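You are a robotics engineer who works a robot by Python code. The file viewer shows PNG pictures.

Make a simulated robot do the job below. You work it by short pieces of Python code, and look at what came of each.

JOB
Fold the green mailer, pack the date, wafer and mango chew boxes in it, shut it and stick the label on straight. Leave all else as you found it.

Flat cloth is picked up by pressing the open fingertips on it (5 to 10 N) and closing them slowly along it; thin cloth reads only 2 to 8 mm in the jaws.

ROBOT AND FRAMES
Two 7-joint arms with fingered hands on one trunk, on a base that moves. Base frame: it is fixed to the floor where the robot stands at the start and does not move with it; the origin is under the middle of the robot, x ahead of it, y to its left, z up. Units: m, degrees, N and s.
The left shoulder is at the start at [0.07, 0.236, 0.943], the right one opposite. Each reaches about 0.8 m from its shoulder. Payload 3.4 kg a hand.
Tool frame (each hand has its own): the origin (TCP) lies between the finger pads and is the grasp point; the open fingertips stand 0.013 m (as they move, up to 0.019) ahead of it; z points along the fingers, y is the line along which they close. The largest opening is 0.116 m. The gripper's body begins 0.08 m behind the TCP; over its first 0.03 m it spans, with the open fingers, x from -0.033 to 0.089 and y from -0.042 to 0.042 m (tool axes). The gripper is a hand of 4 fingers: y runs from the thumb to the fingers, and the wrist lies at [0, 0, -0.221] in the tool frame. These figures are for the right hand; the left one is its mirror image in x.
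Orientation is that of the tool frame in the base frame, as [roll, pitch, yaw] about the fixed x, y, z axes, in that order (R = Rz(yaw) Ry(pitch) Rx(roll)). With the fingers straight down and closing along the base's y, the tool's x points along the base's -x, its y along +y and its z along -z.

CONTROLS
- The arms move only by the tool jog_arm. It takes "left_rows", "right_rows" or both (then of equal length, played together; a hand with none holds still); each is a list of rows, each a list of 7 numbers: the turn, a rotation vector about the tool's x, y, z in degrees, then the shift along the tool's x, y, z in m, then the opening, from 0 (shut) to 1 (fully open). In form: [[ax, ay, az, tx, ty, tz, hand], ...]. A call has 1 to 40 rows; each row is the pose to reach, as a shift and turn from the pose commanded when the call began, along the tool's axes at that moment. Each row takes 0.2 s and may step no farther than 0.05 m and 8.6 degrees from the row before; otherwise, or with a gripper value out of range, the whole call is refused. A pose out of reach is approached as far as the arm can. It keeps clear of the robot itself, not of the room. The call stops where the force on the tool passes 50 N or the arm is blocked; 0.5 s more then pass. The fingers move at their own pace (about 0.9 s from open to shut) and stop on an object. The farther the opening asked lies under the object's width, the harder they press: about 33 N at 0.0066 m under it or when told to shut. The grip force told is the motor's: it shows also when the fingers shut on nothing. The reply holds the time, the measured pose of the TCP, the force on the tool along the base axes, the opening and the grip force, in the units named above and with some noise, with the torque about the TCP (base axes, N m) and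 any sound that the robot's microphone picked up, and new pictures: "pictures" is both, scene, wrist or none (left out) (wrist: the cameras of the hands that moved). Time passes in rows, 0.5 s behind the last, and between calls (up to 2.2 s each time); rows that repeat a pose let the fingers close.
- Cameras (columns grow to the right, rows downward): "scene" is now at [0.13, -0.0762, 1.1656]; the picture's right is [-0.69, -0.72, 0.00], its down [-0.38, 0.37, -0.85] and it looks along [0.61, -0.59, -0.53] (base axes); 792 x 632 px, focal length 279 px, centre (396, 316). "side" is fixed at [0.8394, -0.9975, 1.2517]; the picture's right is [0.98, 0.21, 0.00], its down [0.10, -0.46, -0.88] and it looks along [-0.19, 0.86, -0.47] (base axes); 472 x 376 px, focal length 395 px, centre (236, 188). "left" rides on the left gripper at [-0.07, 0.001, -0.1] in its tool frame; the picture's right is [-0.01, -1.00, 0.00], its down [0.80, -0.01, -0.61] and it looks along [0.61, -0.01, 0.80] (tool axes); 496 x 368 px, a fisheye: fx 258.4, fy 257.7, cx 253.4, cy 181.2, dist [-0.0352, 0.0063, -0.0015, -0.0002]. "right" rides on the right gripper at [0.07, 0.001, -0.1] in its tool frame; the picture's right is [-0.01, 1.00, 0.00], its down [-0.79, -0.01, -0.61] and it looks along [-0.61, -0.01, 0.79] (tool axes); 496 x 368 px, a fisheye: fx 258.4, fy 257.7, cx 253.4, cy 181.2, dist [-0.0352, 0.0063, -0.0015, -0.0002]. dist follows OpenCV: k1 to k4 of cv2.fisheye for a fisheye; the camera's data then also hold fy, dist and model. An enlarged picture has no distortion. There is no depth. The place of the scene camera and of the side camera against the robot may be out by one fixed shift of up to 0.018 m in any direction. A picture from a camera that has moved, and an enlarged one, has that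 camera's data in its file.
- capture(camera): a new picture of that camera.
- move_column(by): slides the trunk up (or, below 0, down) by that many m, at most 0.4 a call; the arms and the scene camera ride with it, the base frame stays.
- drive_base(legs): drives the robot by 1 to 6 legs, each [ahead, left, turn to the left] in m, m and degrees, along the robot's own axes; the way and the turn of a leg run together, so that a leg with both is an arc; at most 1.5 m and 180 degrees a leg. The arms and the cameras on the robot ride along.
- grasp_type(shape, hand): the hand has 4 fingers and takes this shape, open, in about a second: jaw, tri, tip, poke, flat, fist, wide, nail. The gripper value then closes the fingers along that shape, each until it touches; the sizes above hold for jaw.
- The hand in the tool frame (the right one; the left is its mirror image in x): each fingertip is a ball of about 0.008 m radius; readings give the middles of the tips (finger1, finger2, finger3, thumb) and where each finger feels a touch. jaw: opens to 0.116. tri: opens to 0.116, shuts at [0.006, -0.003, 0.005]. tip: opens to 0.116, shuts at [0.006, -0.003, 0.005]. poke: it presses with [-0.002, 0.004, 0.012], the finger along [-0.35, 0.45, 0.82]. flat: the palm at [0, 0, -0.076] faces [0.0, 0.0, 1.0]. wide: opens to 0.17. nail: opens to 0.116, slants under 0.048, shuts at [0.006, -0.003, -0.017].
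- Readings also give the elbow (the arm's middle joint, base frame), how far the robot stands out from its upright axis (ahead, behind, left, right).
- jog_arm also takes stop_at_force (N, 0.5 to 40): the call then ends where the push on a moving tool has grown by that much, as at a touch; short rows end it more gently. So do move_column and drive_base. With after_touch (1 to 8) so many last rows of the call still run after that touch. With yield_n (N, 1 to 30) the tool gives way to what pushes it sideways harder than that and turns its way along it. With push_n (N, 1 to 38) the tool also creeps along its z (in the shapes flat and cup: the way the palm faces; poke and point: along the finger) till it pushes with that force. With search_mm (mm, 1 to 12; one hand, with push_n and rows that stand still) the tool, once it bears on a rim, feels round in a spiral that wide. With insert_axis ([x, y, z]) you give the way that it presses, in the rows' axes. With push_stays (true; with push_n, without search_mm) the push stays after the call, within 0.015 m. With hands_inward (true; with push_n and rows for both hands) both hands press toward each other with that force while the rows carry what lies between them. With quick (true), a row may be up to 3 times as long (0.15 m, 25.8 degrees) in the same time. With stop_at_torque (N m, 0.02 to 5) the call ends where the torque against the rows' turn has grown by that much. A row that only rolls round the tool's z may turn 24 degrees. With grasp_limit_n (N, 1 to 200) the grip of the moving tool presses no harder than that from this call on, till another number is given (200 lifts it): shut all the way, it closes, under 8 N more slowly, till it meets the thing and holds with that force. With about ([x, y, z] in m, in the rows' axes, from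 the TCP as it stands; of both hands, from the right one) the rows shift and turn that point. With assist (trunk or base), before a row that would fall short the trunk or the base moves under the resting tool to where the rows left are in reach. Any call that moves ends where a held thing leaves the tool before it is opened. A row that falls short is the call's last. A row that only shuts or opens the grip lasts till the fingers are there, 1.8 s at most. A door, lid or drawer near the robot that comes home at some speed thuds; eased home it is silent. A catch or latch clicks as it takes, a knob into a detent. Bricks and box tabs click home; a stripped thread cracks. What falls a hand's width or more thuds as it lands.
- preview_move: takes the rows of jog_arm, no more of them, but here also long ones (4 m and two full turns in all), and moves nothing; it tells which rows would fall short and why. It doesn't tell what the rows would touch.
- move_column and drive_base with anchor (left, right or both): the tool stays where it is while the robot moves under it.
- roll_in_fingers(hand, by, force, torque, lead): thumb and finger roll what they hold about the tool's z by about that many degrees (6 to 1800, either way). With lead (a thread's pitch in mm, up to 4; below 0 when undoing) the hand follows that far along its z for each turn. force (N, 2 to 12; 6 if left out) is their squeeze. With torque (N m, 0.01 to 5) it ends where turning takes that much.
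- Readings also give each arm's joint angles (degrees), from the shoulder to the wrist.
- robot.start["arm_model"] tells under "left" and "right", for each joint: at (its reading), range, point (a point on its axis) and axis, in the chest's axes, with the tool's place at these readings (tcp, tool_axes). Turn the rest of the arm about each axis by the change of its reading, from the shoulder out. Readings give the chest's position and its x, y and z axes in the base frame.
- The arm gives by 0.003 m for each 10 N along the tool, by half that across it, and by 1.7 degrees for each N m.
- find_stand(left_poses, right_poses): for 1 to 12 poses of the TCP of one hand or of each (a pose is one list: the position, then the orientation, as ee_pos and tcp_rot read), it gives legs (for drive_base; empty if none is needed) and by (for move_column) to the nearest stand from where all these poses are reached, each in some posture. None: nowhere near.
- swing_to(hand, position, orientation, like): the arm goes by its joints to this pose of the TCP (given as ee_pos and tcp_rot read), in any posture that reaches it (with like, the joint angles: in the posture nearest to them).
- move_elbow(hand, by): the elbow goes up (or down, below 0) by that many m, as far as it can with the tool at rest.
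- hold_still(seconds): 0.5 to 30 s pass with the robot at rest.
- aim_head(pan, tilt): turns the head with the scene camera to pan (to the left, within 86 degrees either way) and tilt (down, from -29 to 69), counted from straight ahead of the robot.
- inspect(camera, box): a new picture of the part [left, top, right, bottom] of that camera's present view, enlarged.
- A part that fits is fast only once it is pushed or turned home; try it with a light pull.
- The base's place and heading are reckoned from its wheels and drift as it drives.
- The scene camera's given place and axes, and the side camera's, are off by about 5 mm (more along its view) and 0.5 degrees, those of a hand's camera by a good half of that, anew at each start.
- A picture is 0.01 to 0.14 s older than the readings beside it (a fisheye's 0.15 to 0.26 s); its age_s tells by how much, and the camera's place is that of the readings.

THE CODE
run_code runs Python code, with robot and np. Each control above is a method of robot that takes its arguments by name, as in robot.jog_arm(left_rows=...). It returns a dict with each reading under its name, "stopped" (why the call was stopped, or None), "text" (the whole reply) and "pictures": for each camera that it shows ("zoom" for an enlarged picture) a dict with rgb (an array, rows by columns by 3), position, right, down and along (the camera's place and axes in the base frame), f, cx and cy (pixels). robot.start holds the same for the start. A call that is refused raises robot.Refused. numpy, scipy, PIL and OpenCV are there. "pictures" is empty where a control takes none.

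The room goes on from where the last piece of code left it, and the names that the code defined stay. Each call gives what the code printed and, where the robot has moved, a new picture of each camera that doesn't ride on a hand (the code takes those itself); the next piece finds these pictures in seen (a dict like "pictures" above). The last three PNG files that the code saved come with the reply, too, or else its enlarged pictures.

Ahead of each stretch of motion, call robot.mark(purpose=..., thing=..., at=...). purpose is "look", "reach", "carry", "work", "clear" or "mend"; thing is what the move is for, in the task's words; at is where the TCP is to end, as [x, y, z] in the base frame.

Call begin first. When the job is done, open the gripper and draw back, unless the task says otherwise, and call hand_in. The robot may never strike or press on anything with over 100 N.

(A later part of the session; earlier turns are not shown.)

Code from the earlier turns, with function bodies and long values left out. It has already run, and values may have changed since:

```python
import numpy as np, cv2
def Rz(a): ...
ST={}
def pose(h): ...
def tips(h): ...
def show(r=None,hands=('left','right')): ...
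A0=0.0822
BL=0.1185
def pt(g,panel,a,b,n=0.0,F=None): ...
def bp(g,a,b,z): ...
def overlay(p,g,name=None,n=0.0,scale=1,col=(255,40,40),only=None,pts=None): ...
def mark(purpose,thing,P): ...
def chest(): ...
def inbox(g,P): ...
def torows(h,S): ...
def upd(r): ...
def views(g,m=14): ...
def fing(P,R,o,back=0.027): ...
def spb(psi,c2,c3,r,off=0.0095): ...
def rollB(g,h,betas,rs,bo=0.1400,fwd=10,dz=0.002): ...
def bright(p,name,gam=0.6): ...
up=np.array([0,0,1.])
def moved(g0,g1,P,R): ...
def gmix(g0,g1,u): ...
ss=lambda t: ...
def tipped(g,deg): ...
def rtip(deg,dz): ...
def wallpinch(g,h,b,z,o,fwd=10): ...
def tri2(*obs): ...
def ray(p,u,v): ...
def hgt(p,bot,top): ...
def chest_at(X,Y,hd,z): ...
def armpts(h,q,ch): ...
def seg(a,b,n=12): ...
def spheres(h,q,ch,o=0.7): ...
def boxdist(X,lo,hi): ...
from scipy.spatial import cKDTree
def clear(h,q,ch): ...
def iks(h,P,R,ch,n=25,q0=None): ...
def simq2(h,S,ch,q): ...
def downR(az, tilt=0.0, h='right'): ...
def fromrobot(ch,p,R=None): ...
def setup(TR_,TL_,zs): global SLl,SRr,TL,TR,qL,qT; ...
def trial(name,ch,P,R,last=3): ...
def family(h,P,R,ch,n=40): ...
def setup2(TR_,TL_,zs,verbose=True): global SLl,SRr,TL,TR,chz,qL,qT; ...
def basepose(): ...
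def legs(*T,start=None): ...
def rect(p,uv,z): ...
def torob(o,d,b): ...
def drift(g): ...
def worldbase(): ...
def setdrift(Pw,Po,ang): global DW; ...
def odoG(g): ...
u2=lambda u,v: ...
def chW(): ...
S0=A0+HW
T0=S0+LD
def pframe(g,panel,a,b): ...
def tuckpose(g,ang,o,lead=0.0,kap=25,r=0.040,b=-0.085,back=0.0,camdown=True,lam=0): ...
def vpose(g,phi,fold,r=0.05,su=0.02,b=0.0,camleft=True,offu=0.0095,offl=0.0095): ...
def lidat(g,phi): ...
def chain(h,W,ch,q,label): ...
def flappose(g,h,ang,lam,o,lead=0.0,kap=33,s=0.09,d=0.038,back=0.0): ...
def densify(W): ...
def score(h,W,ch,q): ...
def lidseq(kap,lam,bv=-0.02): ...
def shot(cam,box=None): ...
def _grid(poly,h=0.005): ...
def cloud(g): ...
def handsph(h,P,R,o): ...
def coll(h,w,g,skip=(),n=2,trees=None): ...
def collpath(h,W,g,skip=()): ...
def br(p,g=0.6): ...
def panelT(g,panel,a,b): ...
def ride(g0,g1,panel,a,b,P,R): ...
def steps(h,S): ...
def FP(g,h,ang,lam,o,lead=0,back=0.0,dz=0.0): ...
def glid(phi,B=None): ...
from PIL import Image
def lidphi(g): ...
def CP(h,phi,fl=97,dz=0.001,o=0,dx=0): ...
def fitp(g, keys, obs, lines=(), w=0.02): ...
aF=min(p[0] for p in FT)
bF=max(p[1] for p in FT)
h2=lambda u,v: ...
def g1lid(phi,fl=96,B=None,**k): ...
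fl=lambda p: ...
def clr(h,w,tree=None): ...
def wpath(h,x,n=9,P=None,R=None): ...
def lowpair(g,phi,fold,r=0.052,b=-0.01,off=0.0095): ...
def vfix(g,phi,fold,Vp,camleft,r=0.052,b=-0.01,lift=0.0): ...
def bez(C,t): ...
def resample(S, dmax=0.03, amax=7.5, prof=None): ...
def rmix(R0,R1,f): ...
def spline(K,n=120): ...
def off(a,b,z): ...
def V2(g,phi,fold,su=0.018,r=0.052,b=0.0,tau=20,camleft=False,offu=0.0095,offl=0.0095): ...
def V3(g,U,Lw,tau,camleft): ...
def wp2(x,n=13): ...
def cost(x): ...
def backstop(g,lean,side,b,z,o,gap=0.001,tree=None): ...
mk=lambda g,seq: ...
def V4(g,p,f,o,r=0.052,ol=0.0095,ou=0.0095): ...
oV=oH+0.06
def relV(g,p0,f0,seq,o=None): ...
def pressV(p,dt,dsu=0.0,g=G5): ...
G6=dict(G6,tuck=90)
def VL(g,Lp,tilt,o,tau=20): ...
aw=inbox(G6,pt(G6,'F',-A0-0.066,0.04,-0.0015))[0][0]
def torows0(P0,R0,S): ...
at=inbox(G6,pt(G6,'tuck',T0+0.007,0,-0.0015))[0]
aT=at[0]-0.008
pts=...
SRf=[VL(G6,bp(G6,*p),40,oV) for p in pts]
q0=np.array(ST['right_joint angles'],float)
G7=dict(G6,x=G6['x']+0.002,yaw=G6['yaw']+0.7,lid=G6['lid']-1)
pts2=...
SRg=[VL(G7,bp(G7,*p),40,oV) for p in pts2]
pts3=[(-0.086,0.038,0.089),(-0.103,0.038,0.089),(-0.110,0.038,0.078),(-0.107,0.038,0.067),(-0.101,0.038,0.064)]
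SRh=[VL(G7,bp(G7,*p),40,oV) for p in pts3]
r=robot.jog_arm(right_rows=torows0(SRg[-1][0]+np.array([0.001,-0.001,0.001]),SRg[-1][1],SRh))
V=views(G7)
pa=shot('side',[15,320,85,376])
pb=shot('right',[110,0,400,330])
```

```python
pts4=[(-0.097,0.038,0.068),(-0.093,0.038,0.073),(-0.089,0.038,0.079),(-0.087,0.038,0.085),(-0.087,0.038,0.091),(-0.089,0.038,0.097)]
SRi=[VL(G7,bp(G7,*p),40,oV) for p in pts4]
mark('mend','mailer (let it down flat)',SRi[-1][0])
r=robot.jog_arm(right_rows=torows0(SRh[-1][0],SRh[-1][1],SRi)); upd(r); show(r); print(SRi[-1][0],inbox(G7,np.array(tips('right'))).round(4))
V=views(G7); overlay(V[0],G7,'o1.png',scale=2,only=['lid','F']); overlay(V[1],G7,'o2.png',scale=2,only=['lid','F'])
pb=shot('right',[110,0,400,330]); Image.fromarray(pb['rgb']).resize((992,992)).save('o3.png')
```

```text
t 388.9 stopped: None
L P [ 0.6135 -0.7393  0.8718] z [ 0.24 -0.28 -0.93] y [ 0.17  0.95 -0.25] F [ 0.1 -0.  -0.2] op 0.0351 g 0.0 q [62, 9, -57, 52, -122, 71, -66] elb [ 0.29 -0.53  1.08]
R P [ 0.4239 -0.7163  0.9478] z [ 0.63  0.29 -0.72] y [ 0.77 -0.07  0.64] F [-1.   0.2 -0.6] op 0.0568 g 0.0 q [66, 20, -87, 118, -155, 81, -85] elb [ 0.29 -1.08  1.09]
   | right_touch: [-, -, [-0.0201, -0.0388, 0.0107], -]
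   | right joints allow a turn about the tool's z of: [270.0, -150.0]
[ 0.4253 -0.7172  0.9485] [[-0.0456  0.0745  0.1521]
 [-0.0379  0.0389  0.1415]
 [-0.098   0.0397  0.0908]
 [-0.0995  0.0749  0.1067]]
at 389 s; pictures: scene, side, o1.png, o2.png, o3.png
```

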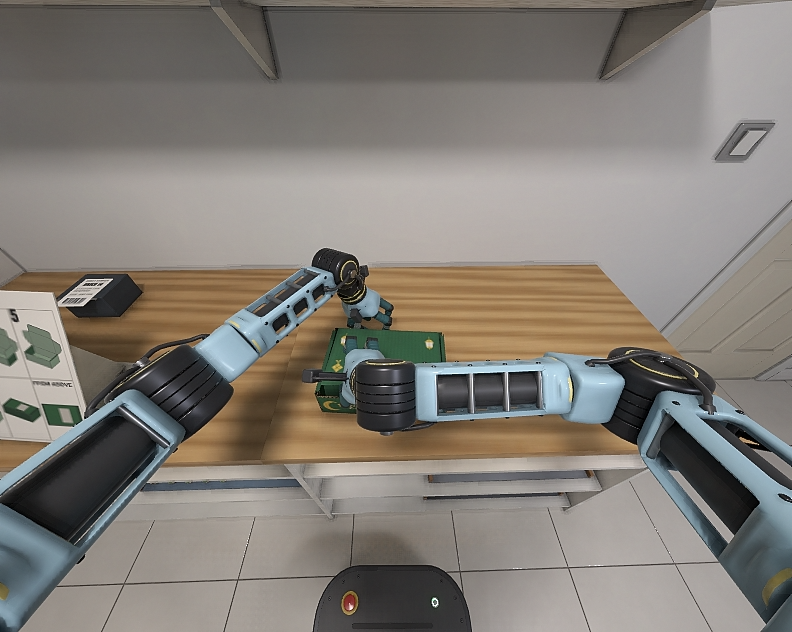

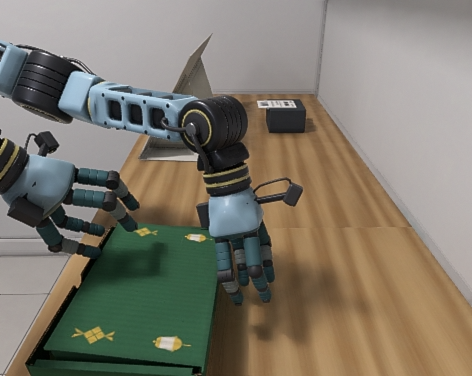

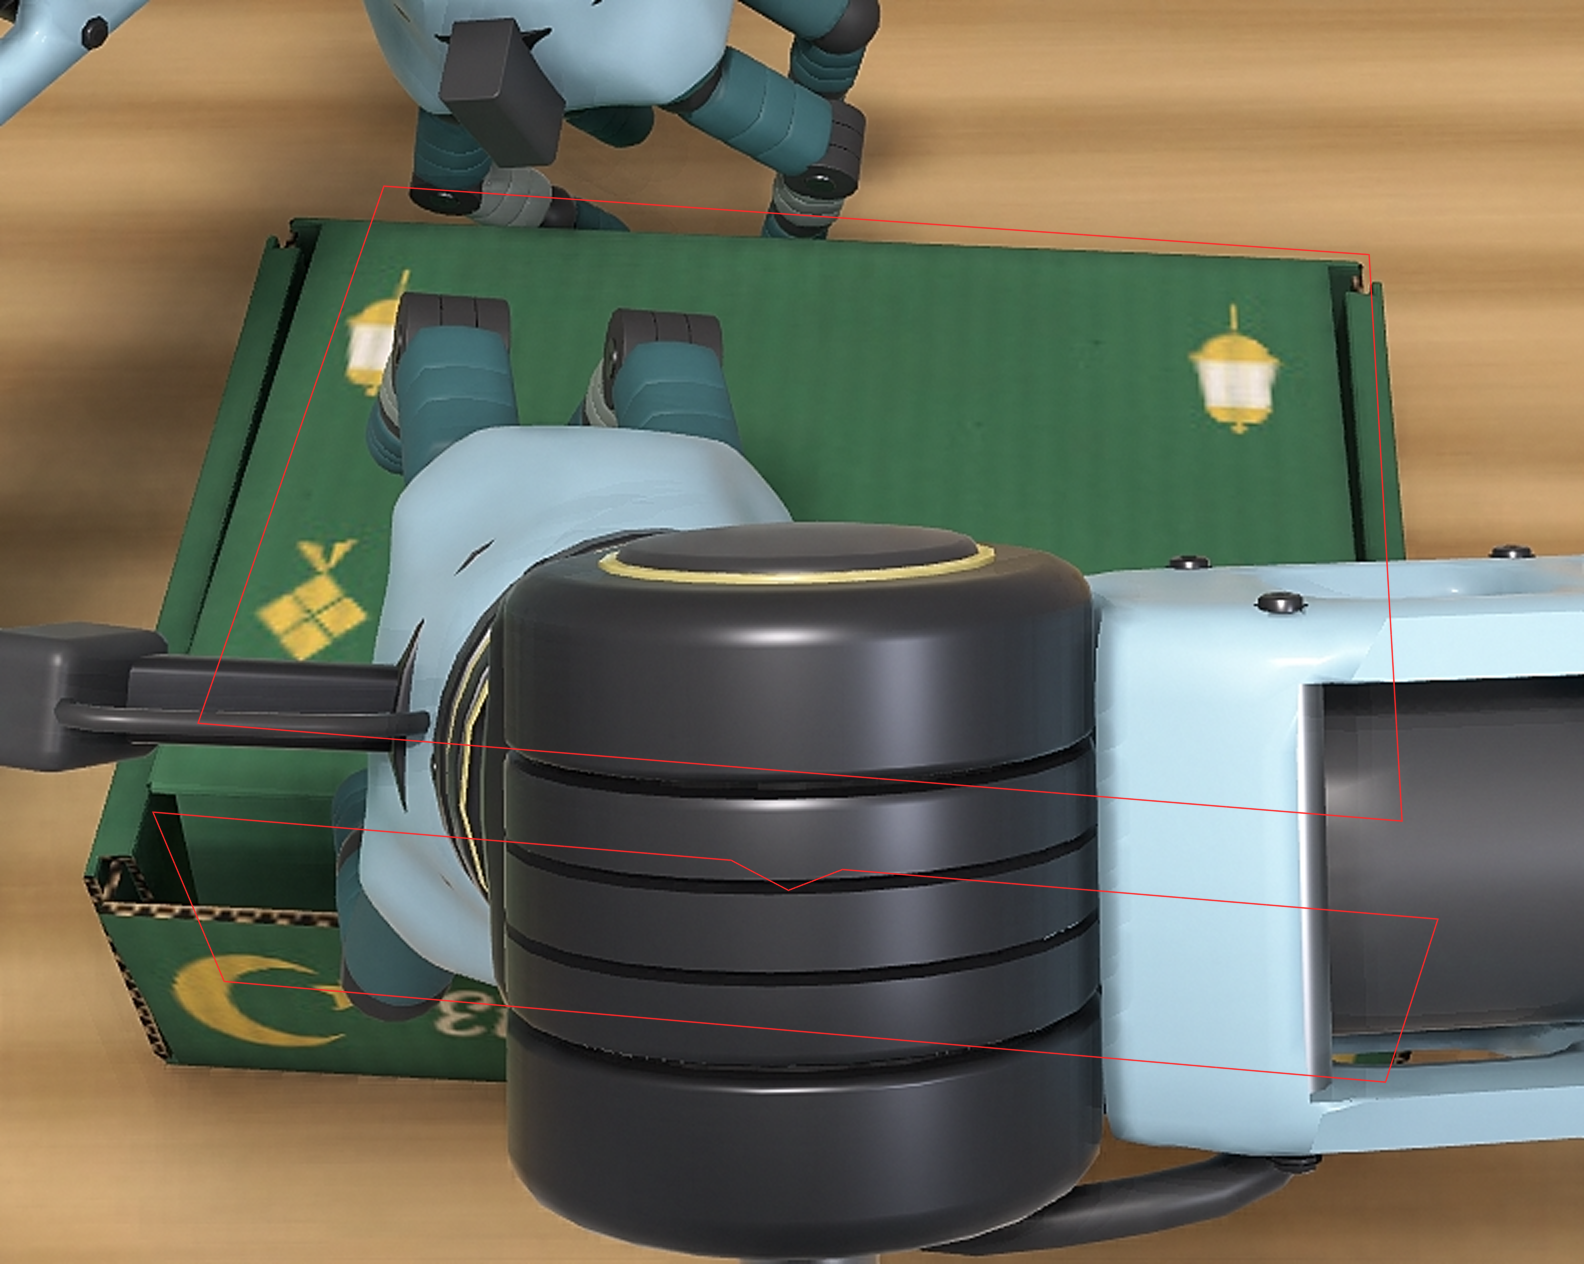

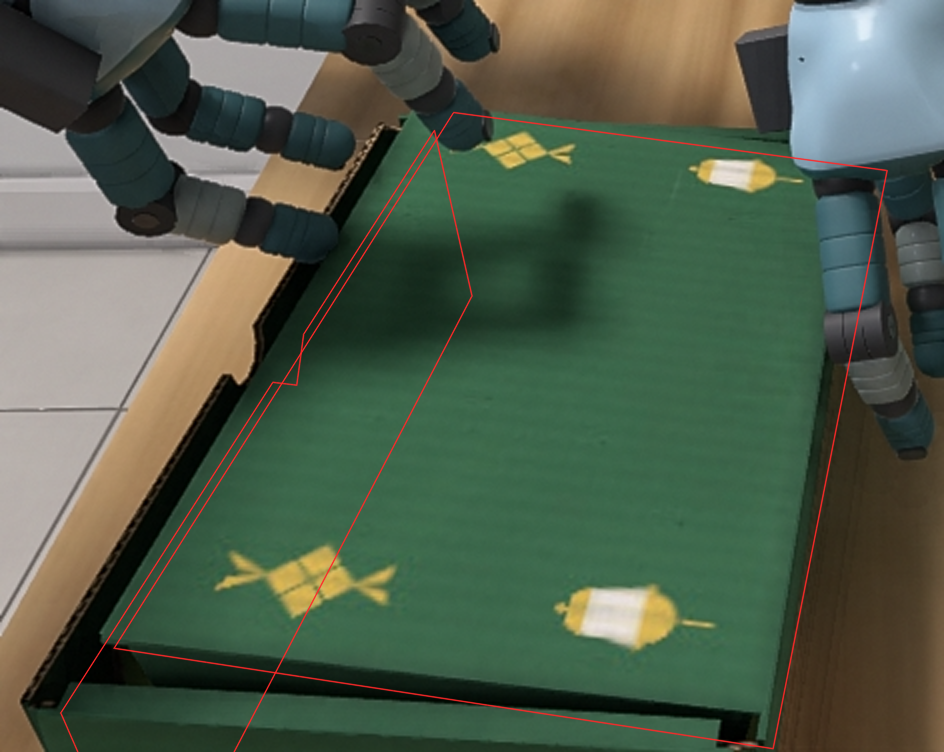

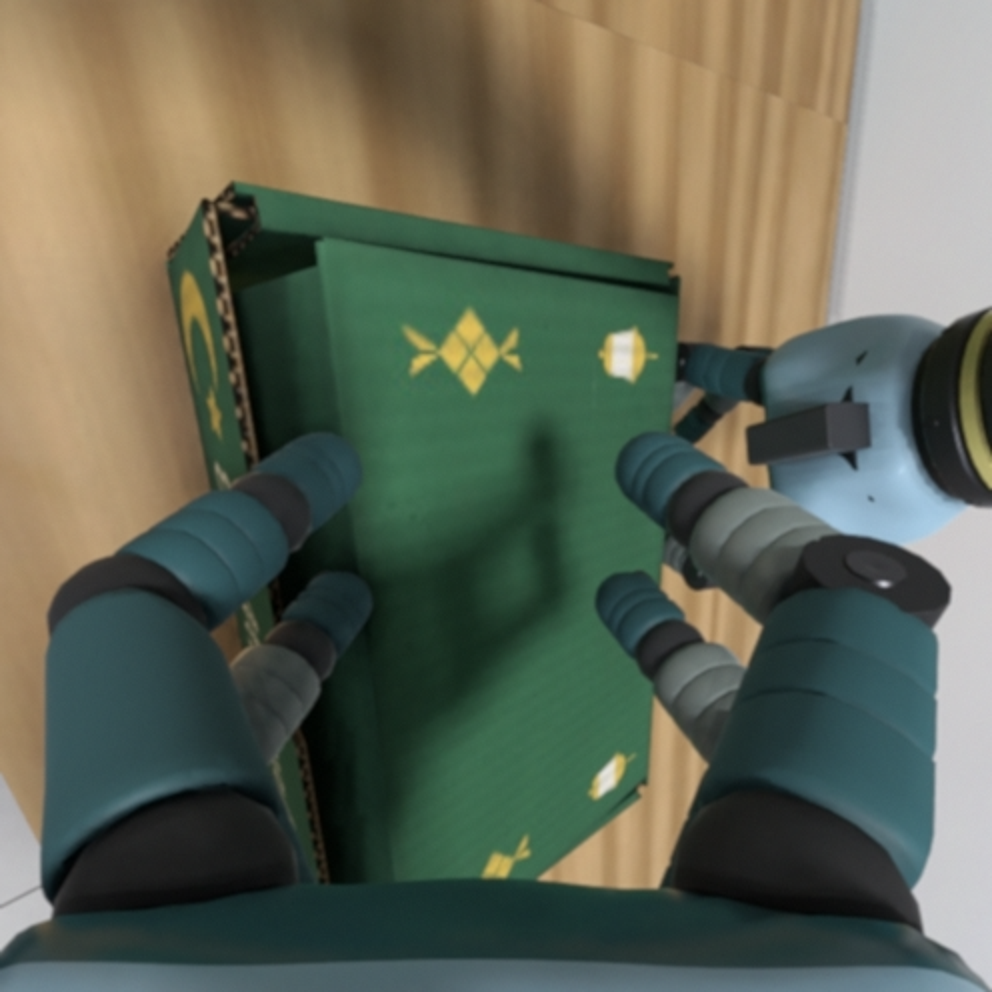

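```python
obs=[(V[0],'lid',T0,BL,0,h2(151,791)),(V[0],'B',S0,0.1268,-0.001,h2(292,221)),(V[0],'B',S0,-0.1268,-0.001,h2(1363,263)),(V[0],'F',aF,bF,0,h2(104,908)),
     (V[1],'lid',T0,-BL,0,h2(103,637)),(V[1],'F',aF,-bF,0,h2(27,700)),(V[1],'F',aF,bF,0,h2(386,126)),(V[1],'lid',T0,BL,0,h2(406,117))]
ln=[(V[0],'F',-A0,-0.0015,h2(200,1067)),(V[0],'F',-A0,-0.0015,h2(480,1080)),(V[1],'lid',S0,-0.0015,h2(800,520))]
G8=fitp(G7,['x','y','yaw','B','lid','F'],obs,ln)
overlay(V[0],G8,'o1.png',scale=2,only=['lid','F','oL','oR','sL','sR']); overlay(V[1],G8,'o2.png',scale=2,only=['lid','F','oR','sR'])
print(inbox(G8,np.array(tips('right'))).round(4)); print(coll('left',(*pose('left'),0.3),G8,(),3)); print(inbox(G8,pt(G8,'lid',T0,0)),inbox(G8,pt(G8,'F',aF,0.04)),inbox(G8,pt(G8,'lid',S0,0)))
```

```text
{'x': 0.477, 'y': -0.769, 'yaw': -2.1738, 'B': 85.5283, 'lid': 90.2326, 'F': 84.9027} phi 85.8 res [ 2.4  1.  -0.   1.1 -1.2  0.1  1.3 -0.4  0.5  1.1  0.7 -0.1 -1.6 -1.1  3.8 -2.7  0.  -0.2  3. ]
[[-0.0296  0.0694  0.1521]
 [-0.0235  0.0335  0.1415]
 [-0.0835  0.037   0.0908]
 [-0.0834  0.0723  0.1067]]
[(0.007, 'B', 'link'), (0.007, 'lid', 'link'), (0.022, 'dL', 'prox')]
[[-0.0717  0.      0.0901]] [[-0.0892  0.04    0.0782]] [[0.0883 0.     0.0783]]
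at 389 s; pictures: o1.png, o2.png
```

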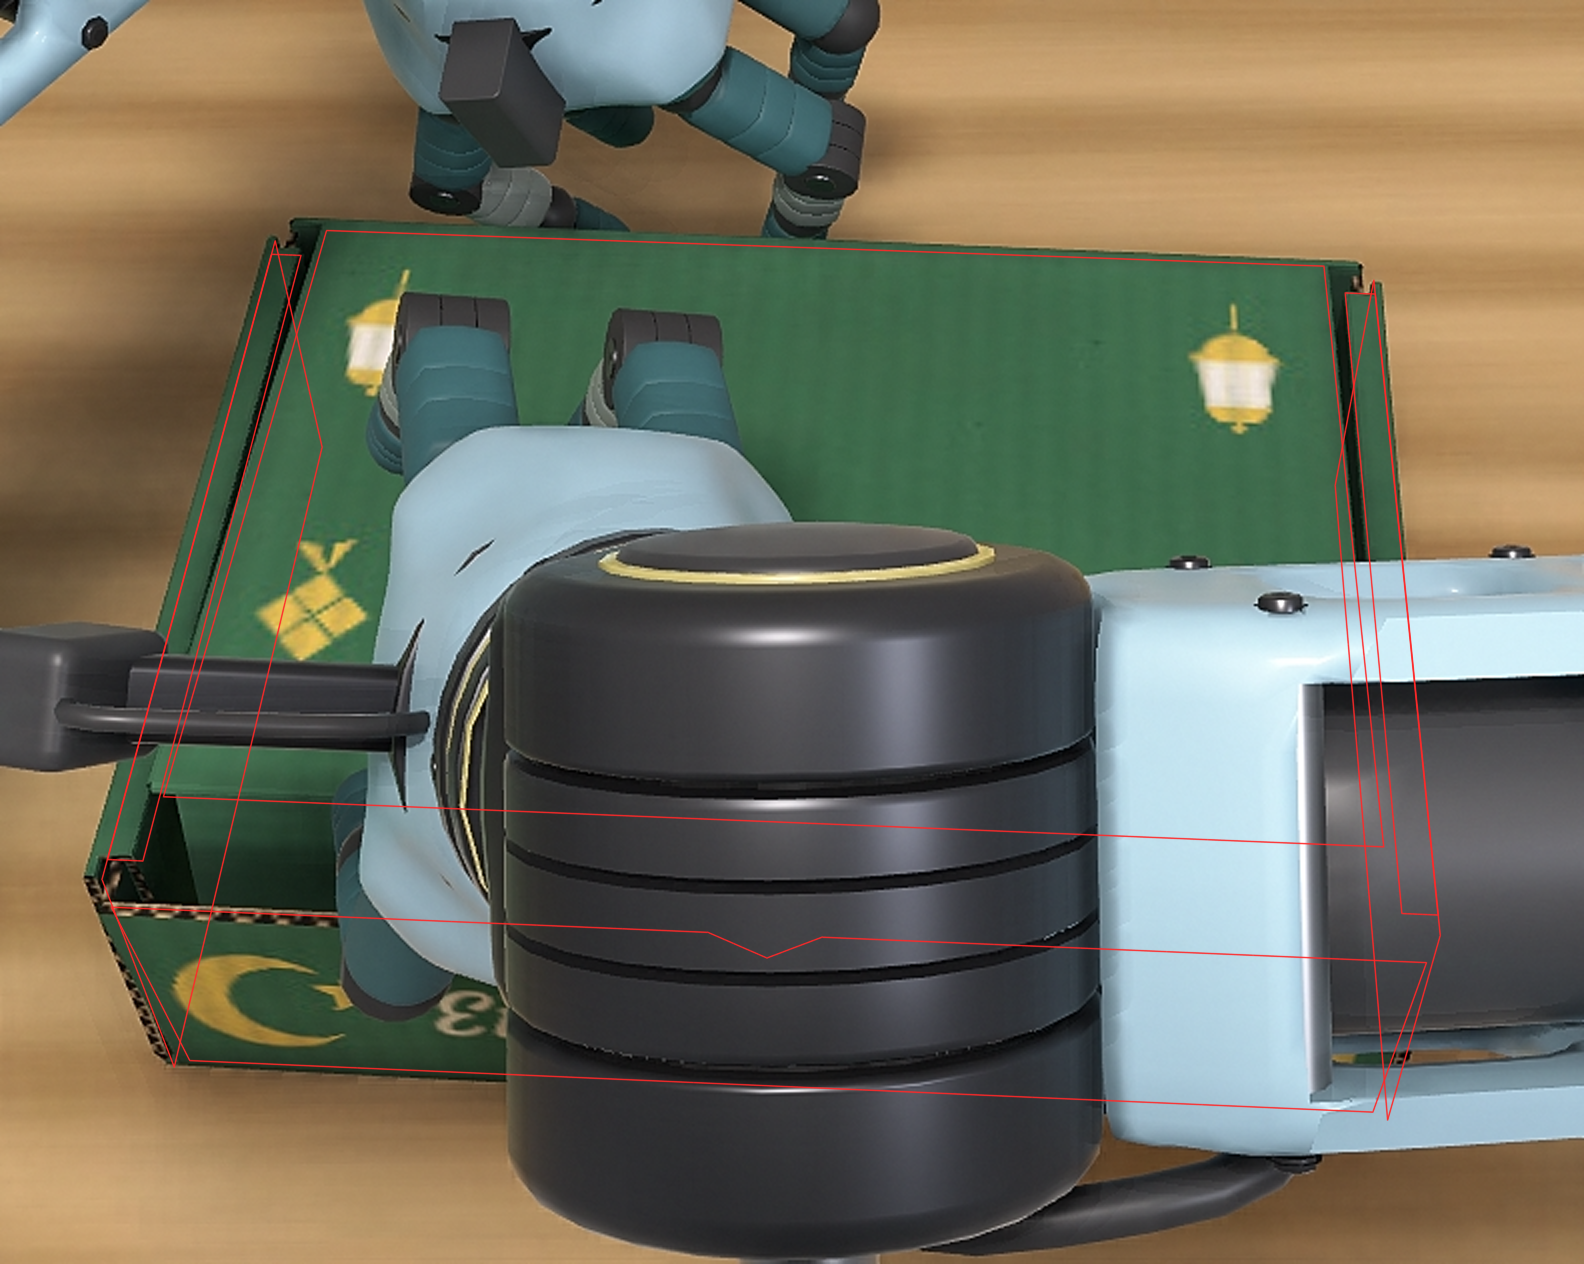

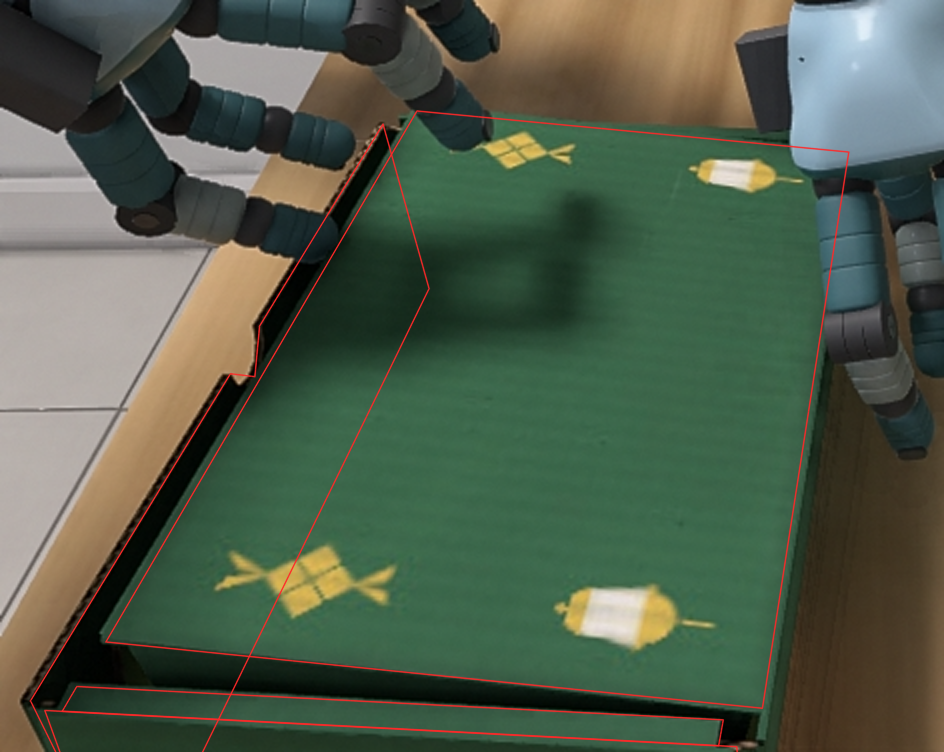

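```python
pa=shot('side',[15,320,85,376]); Image.fromarray(pa['rgb']).resize((944,752)).point(lambda v:255*(v/255)**0.45).save('o3.png')
G8=dict(G8,tuck=87); ALL8=cKDTree(np.vstack(list(cloud(G8).values())))
BK2,a2,c2,_=backstop(G8,14,15,0.05,0.054,0.3,gap=0.0,tree=ALL8); print(a2,c2,BK2[0])
pts5=[(-0.092,0.036,0.099),(-0.108,0.037,0.098),(-0.119,0.038,0.09),(-0.121,0.04,0.076),(-0.116,0.04,0.066),(-0.108,0.04,0.063)]
SRj=[VL(G8,bp(G8,*p),40,oV) for p in pts5]; q0=np.array(ST['right_joint angles'],float)
for p,w,(q,e,a) in zip(pts5,SRj,simq2('right',SRj,chest(),q0)): print(np.round(p,3),np.round(q).astype(int).tolist(),round(e,3),coll('right',w,G8,(),2))
Pl,Rl=pose('left'); SLj=[(Pl+(BK2[0]-Pl)*f,rmix(Rl,BK2[1],f),0.3) for f in(0.1,0.3,0.55,0.8,0.95,1)]
print(robot.preview_move(left_rows=torows('left',SLj),right_rows=torows('right',SRj))['text'][:100])
mark('mend','mailer (grip it between both hands)',SRj[-1][0])
r=robot.jog_arm(left_rows=torows('left',SLj),right_rows=torows('right',SRj)); upd(r); show(r); print(SRj[-1][0],inbox(G8,np.array(tips('right'))).round(4))
V=views(G8); overlay(V[1],G8,'o2.png',scale=2,only=['lid','F','oR','sR'])
```

```text
0.12677591741530075 [('knuckle', -0.0, [0.101, 0.11, 0.076]), ('link', 0.003, [0.101, 0.018, 0.076]), ('prox', 0.003, [0.098, 0.107, 0.092])] [ 0.6045 -0.7243  0.8748]
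[-0.092  0.036  0.099] [65, 21, -88, 121, -155, 81, -85] 0.0 [(0.011, 'F', 'tip'), (0.012, 'lid', 'tip')]
[-0.108  0.037  0.098] [65, 20, -89, 123, -156, 83, -84] 0.0 [(0.018, 'F', 'tip'), (0.027, 'lid', 'tip')]
[-0.119  0.038  0.09 ] [64, 20, -90, 124, -158, 84, -82] 0.0 [(0.022, 'F', 'tip'), (0.036, 'lid', 'tip')]
[-0.121  0.04   0.076] [63, 19, -92, 122, -160, 83, -81] 0.0 [(0.022, 'F', 'tip'), (0.022, 'lid', 'tip')]
[-0.116  0.04   0.066] [62, 20, -93, 121, -161, 81, -82] 0.0 [(0.012, 'lid', 'tip'), (0.014, 'tuck', 'tip')]
[-0.108  0.04   0.063] [62, 20, -93, 120, -161, 80, -82] 0.0 [(0.01, 'lid', 'tip'), (0.011, 'F', 'tip')]
every row is in reach
left fingertips at the last pose, as now bent (base frame): [[0.776, -0.532, 0
t 391.1 stopped: None
L P [ 0.6048 -0.7253  0.8751] z [ 0.22 -0.27 -0.94] y [ 0.11  0.96 -0.25] F [ 0.5 -1.   0. ] op 0.0351 g 0.0 q [61, 12, -57, 56, -122, 74, -61] elb [ 0.29 -0.52  1.08]
R P [ 0.3918 -0.7106  0.9168] z [ 0.62  0.31 -0.72] y [ 0.76 -0.03  0.65] F [0.1 0.2 1. ] op 0.0535 g 0.0 q [63, 19, -93, 120, -161, 80, -82] elb [ 0.28 -1.08  1.08]
   | left_touch: [-, [0.0278, 0.0463, -0.0446], -, -]
   | left joints allow a turn about the tool's z of: [110.0, -250.0]
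   | right joints allow a turn about the tool's z of: [260.0, -150.0]
[ 0.3918 -0.71    0.9148] [[-0.0632  0.0752  0.1209]
 [-0.0555  0.0395  0.1106]
 [-0.1084  0.0391  0.0659]
 [-0.1167  0.0753  0.0749]]
at 391 s; pictures: scene, side, o3.png, o2.png
```

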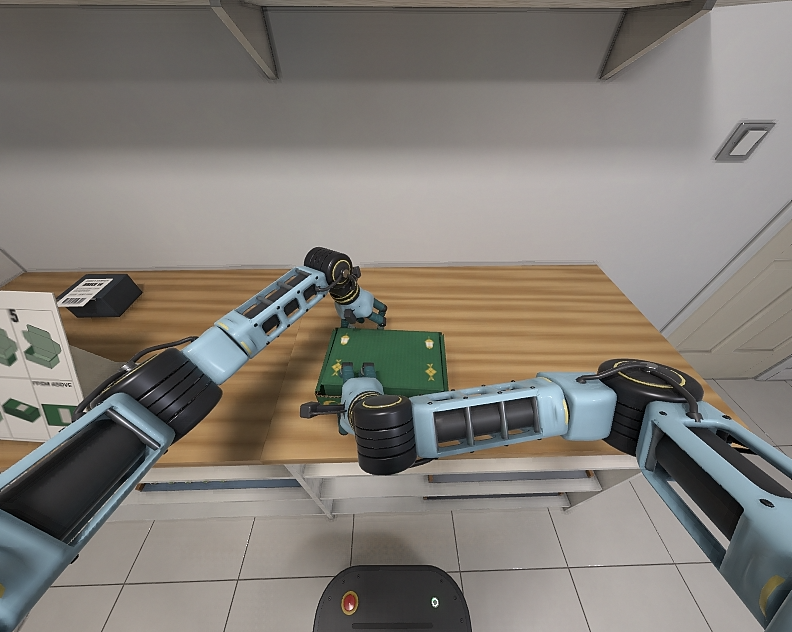

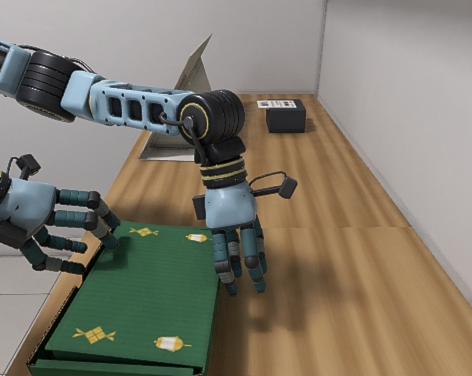

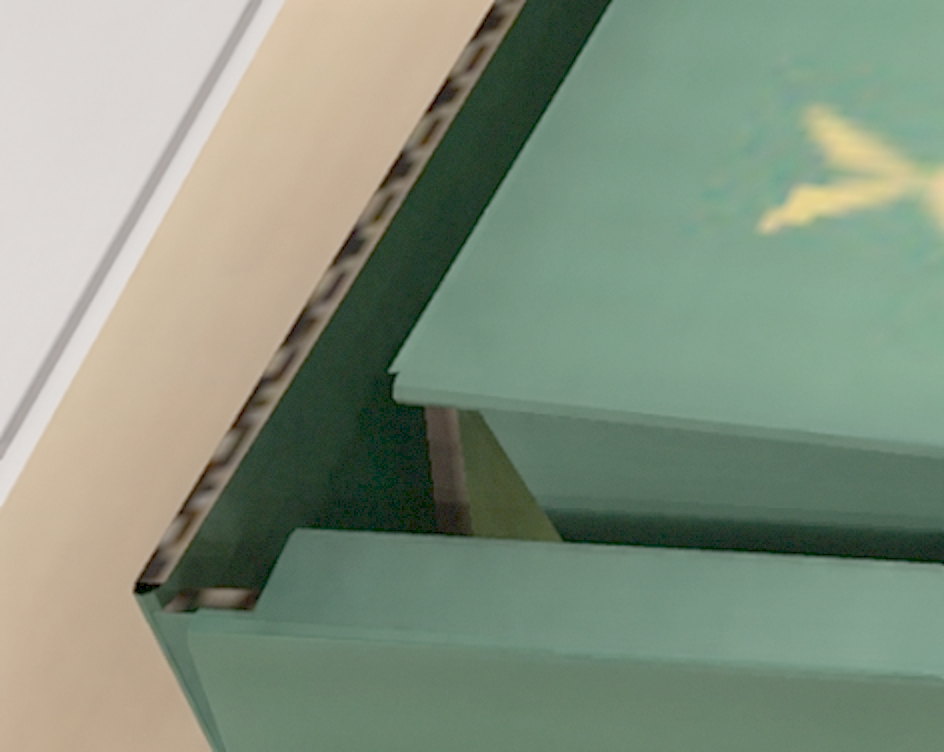

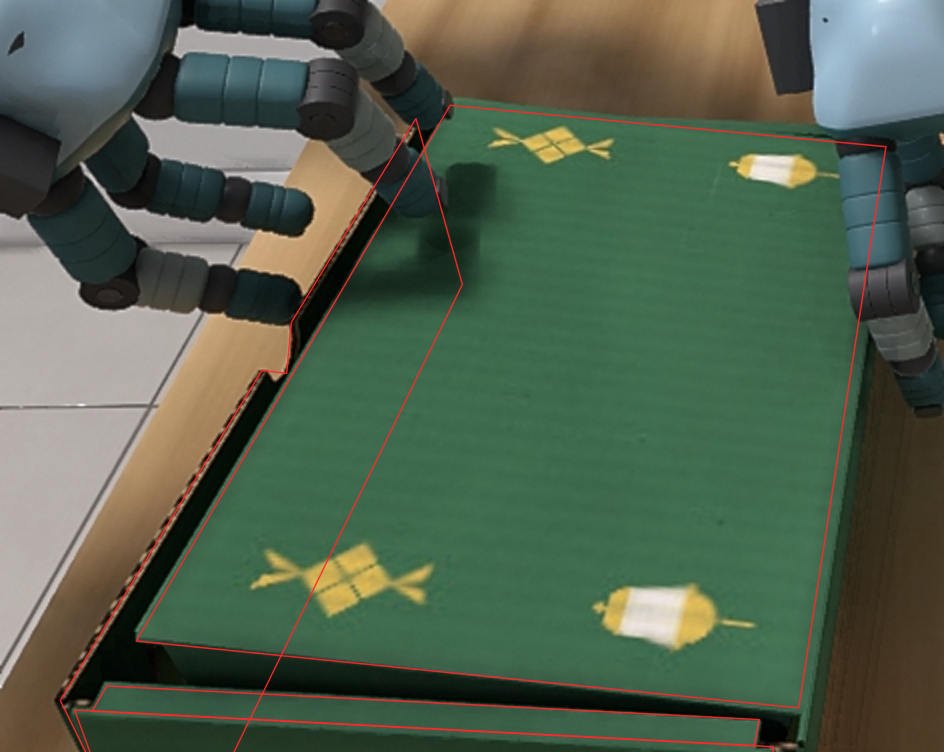

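```python
pts6=[(-0.114,0.022,0.074),(-0.113,0.004,0.083),(-0.101,0.001,0.082),(-0.086,0.001,0.081),(-0.076,0.001,0.081),(-0.073,0.001,0.082),(-0.073,0.001,0.087),(-0.073,0.001,0.093)]
SRk=[VL(G8,bp(G8,*p),40,oV) for p in pts6]
mark('mend','mailer lid (ease it off the wafer box)',SRk[-1][0])
r=robot.jog_arm(right_rows=torows('right',SRk)); upd(r); show(r); print(SRk[-1][0],inbox(G8,np.array(tips('right'))).round(4))
pa=shot('side',[15,320,85,376]); Image.fromarray(pa['rgb']).resize((944,752)).point(lambda v:255*(v/255)**0.45).save('o3.png')
V=views(G8); overlay(V[1],G8,'o2.png',scale=2,only=['lid','F','oR','sR']);overlay(V[0],G8,'o1.png',scale=2,only=['lid','F','sL','sR'])
```

```text
t 393.3 stopped: None
L P [ 0.6051 -0.7252  0.8754] z [ 0.22 -0.27 -0.94] y [ 0.11  0.96 -0.25] F [4.  1.6 0.4] op 0.0346 g 0.1 q [61, 12, -57, 55, -122, 74, -62] elb [ 0.29 -0.52  1.09]
R P [ 0.4239 -0.7496  0.9407] z [ 0.61  0.32 -0.72] y [ 0.77 -0.03  0.64] F [-4.2 -0.1 -1.7] op 0.0549 g 0.0 q [66, 28, -88, 123, -154, 76, -88] elb [ 0.28 -1.12  1.1 ]
   | left_touch: [-, [0.0266, 0.0455, -0.0444], [0.0259, -0.0378, -0.0209], -]
   | right_touch: [-, -, [-0.02, -0.0344, 0.0095], -]
   | right joints allow a turn about the tool's z of: [280.0, -160.0]
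[ 0.425  -0.7499  0.9445] [[-0.029   0.0371  0.1448]
 [-0.0214  0.0014  0.1344]
 [-0.0768  0.0014  0.0877]
 [-0.083   0.0374  0.0994]]
at 393 s; pictures: scene, side, o3.png, o2.png, o1.png
```

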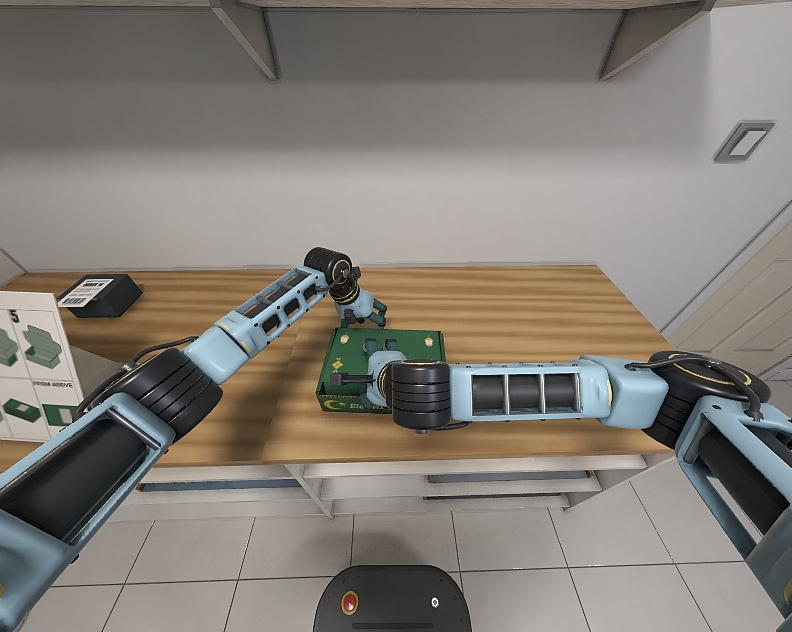

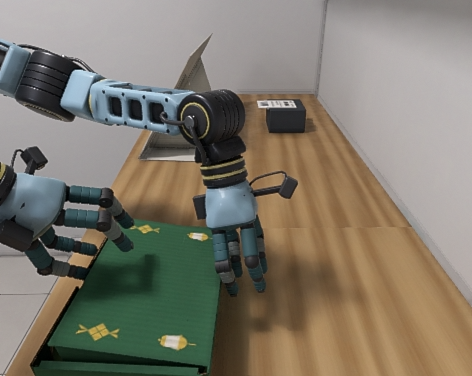

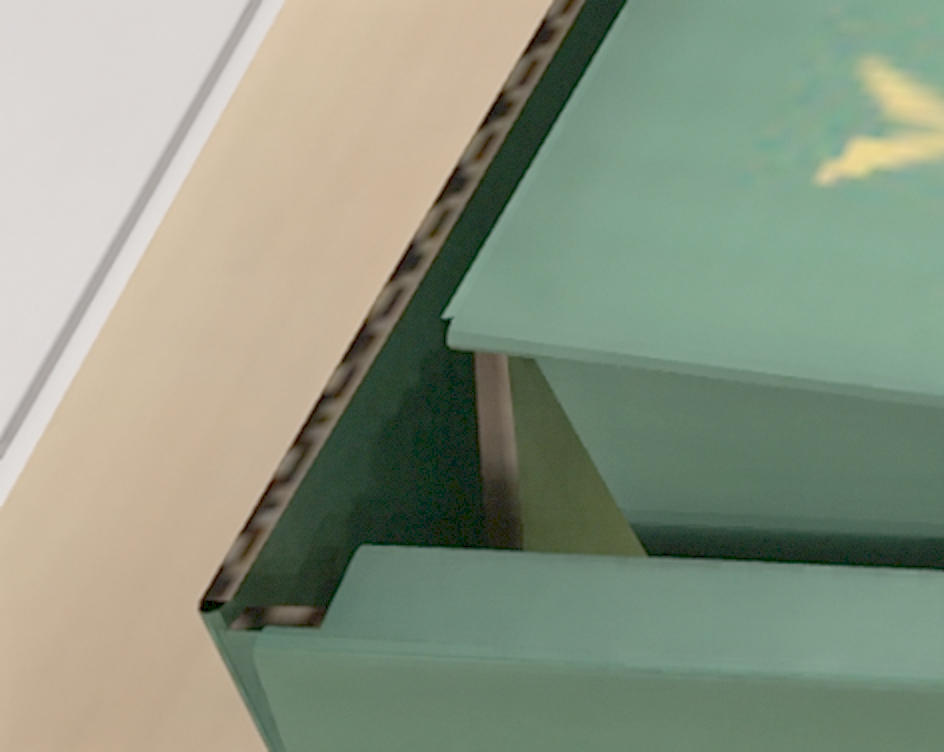

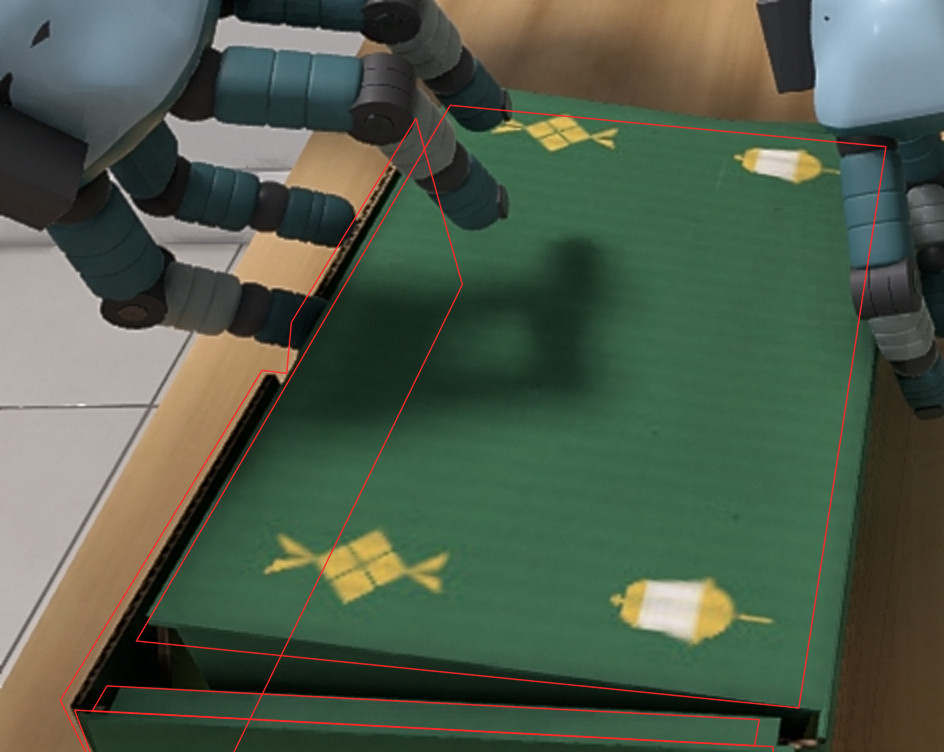

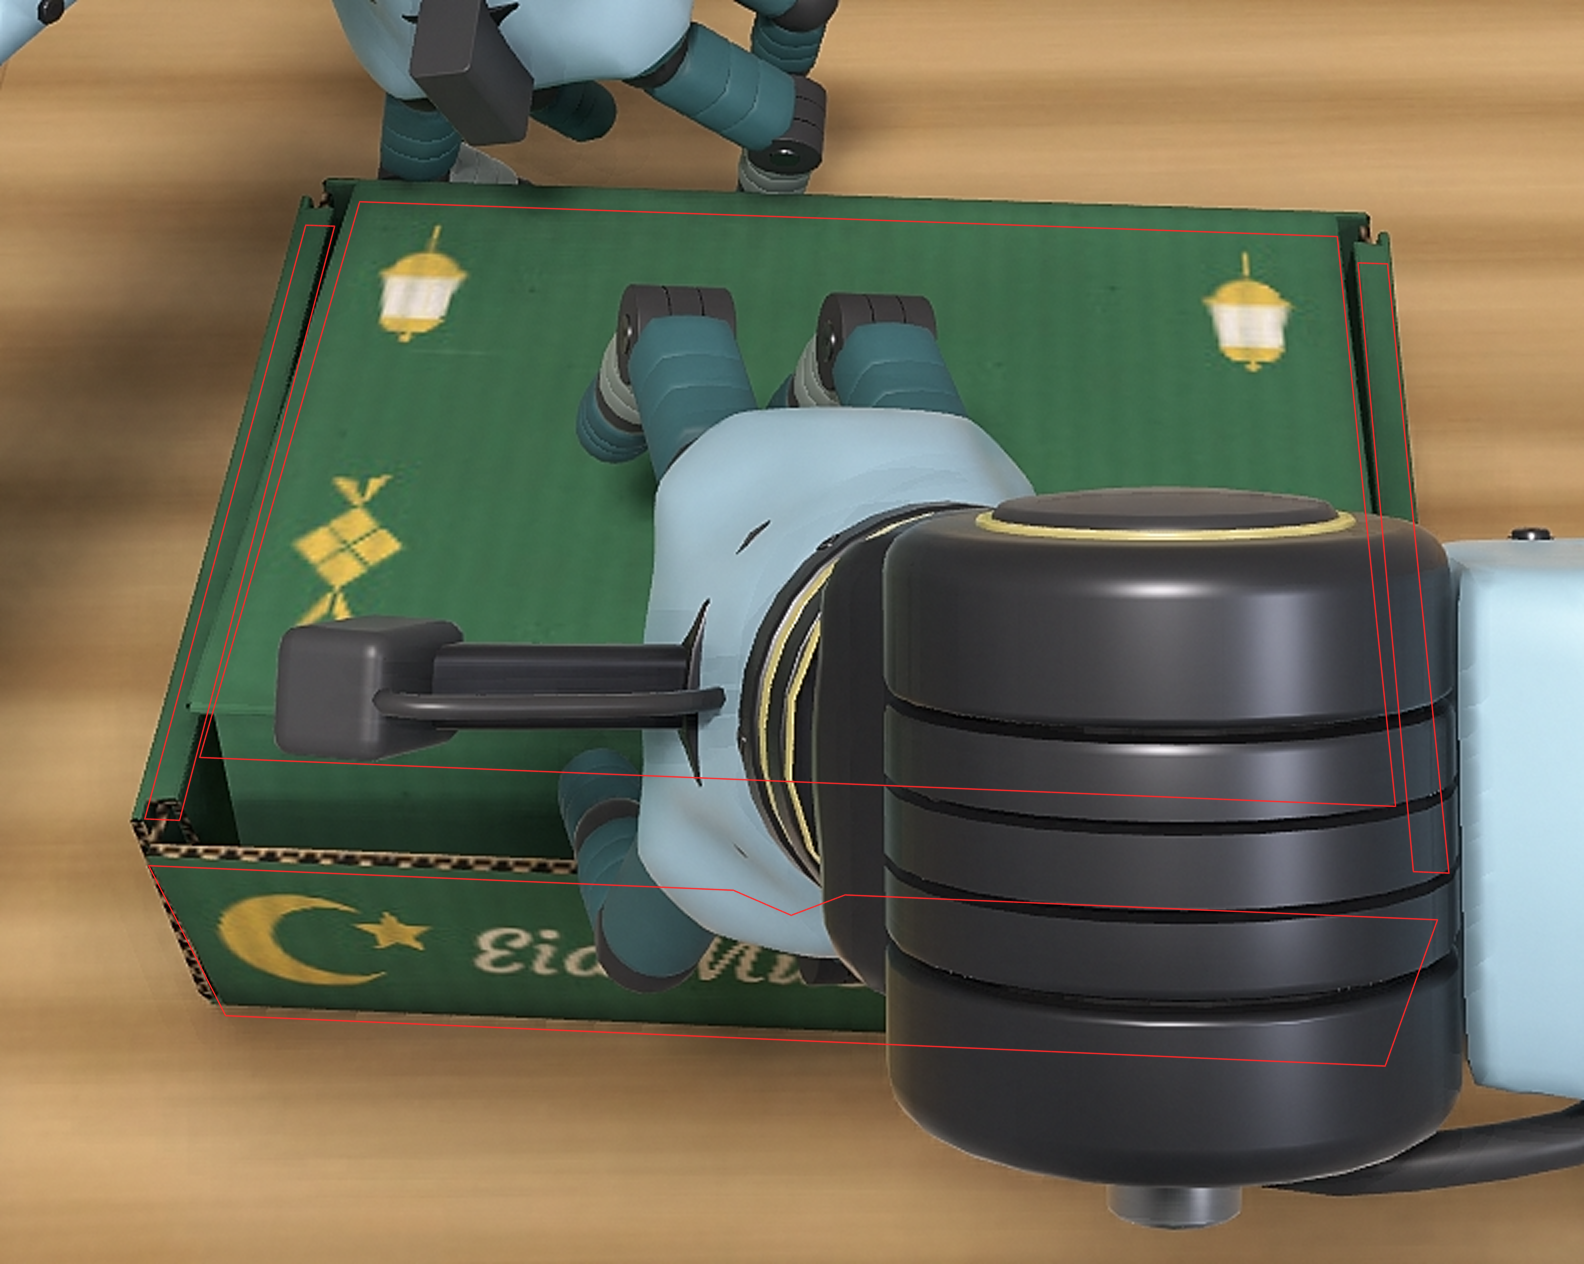

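```python
G9=dict(G8,x=G8['x']+0.004,yaw=-1.7,lid=G8['lid']-2.8,tuck=90)
pts7=[(-0.09,0.001,0.092),(-0.107,0.004,0.093),(-0.12,0.014,0.088),(-0.123,0.028,0.076),(-0.118,0.04,0.066),(-0.108,0.045,0.063),(-0.10,0.045,0.063)]
SRl=[VL(G9,bp(G9,*p),40,oV) for p in pts7]
mark('mend','mailer (grip it between both hands)',SRl[-1][0]+np.array([0.022,0,0]))
r=robot.jog_arm(right_rows=torows0(SRk[-1][0]-up*0.002,SRk[-1][1],SRl)); upd(r); show(r,('right',)); Lp=inbox(G9,np.array(tips('right')))[2]; print(Lp.round(4))
if Lp[2]<0.07 and np.linalg.norm(ST['right_ft_force'])<3:
    Pc,Rc=pose('right'); fa=Rz(G9['yaw'])@[1,0,0]
    SRm=[(Pc+fa*d,Rc,oV) for d in np.arange(0.005,0.0351,0.005)]
    r=robot.jog_arm(right_rows=torows0(Pc,Rc,SRm),stop_at_force=9); upd(r); show(r); print(inbox(G9,np.array(tips('right'))).round(4),inbox(G9,pose('right')[0])-inbox(G9,Pc))
pa=shot('side',[15,320,85,376]); Image.fromarray(pa['rgb']).resize((944,752)).point(lambda v:255*(v/255)**0.45).save('o3.png')
V=views(G9); overlay(V[1],G9,'o2.png',scale=2,only=['lid','F','oR','sR']);overlay(V[0],G9,'o1.png',scale=2,only=['lid','F','sL','sR'])
```

```text
t 395.3 stopped: None
R P [ 0.4025 -0.7043  0.9154] z [ 0.61  0.33 -0.72] y [ 0.77 -0.02  0.64] F [-1.1  0.7  1. ] op 0.0536 g 0.1 q [63, 19, -92, 117, -160, 78, -83] elb [ 0.28 -1.08  1.08]
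   | left_touch: [-, [0.0278, 0.0454, -0.0439], [0.027, -0.0389, -0.0206], -]
   | right joints allow a turn about the tool's z of: [260.0, -150.0]
[-0.101   0.0466  0.064 ]
t 397.3 stopped: stopped in row 7 (right hand): the force on the tool changed by as much as was asked; the commanded pose now lies on the row's line, as far along as the tool got
L P [ 0.6068 -0.7237  0.8759] z [ 0.22 -0.27 -0.94] y [ 0.11  0.96 -0.26] F [ 4.5 -0.3  0.2] op 0.0344 g 0.0 q [62, 11, -56, 54, -122, 74, -62] elb [ 0.29 -0.52  1.08]
R P [ 0.4248 -0.7052  0.9141] z [ 0.6   0.33 -0.73] y [ 0.78 -0.02  0.63] F [-6.7  0.4  0.2] op 0.054 g 0.1 q [64, 19, -91, 113, -156, 74, -86] elb [ 0.28 -1.08  1.09]
   | left_touch: [-, [0.0267, 0.0452, -0.0435], [0.0268, -0.0393, -0.0206], -]
   | right_touch: [-, -, [-0.0198, -0.0319, 0.009], -]
   | right joints allow a turn about the tool's z of: [270.0, -150.0]
   | stopped in row 7 (right hand): the force on the tool changed by as much as was asked; the commanded pose now lies on the row's line, as far along as the tool got
[[-0.0331  0.0822  0.1178]
 [-0.0255  0.0466  0.1071]
 [-0.0798  0.0459  0.0621]
 [-0.0876  0.0824  0.073 ]] [[ 0.0226 -0.0002 -0.0013]]
at 397 s; pictures: scene, side, o3.png, o2.png, o1.png
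```

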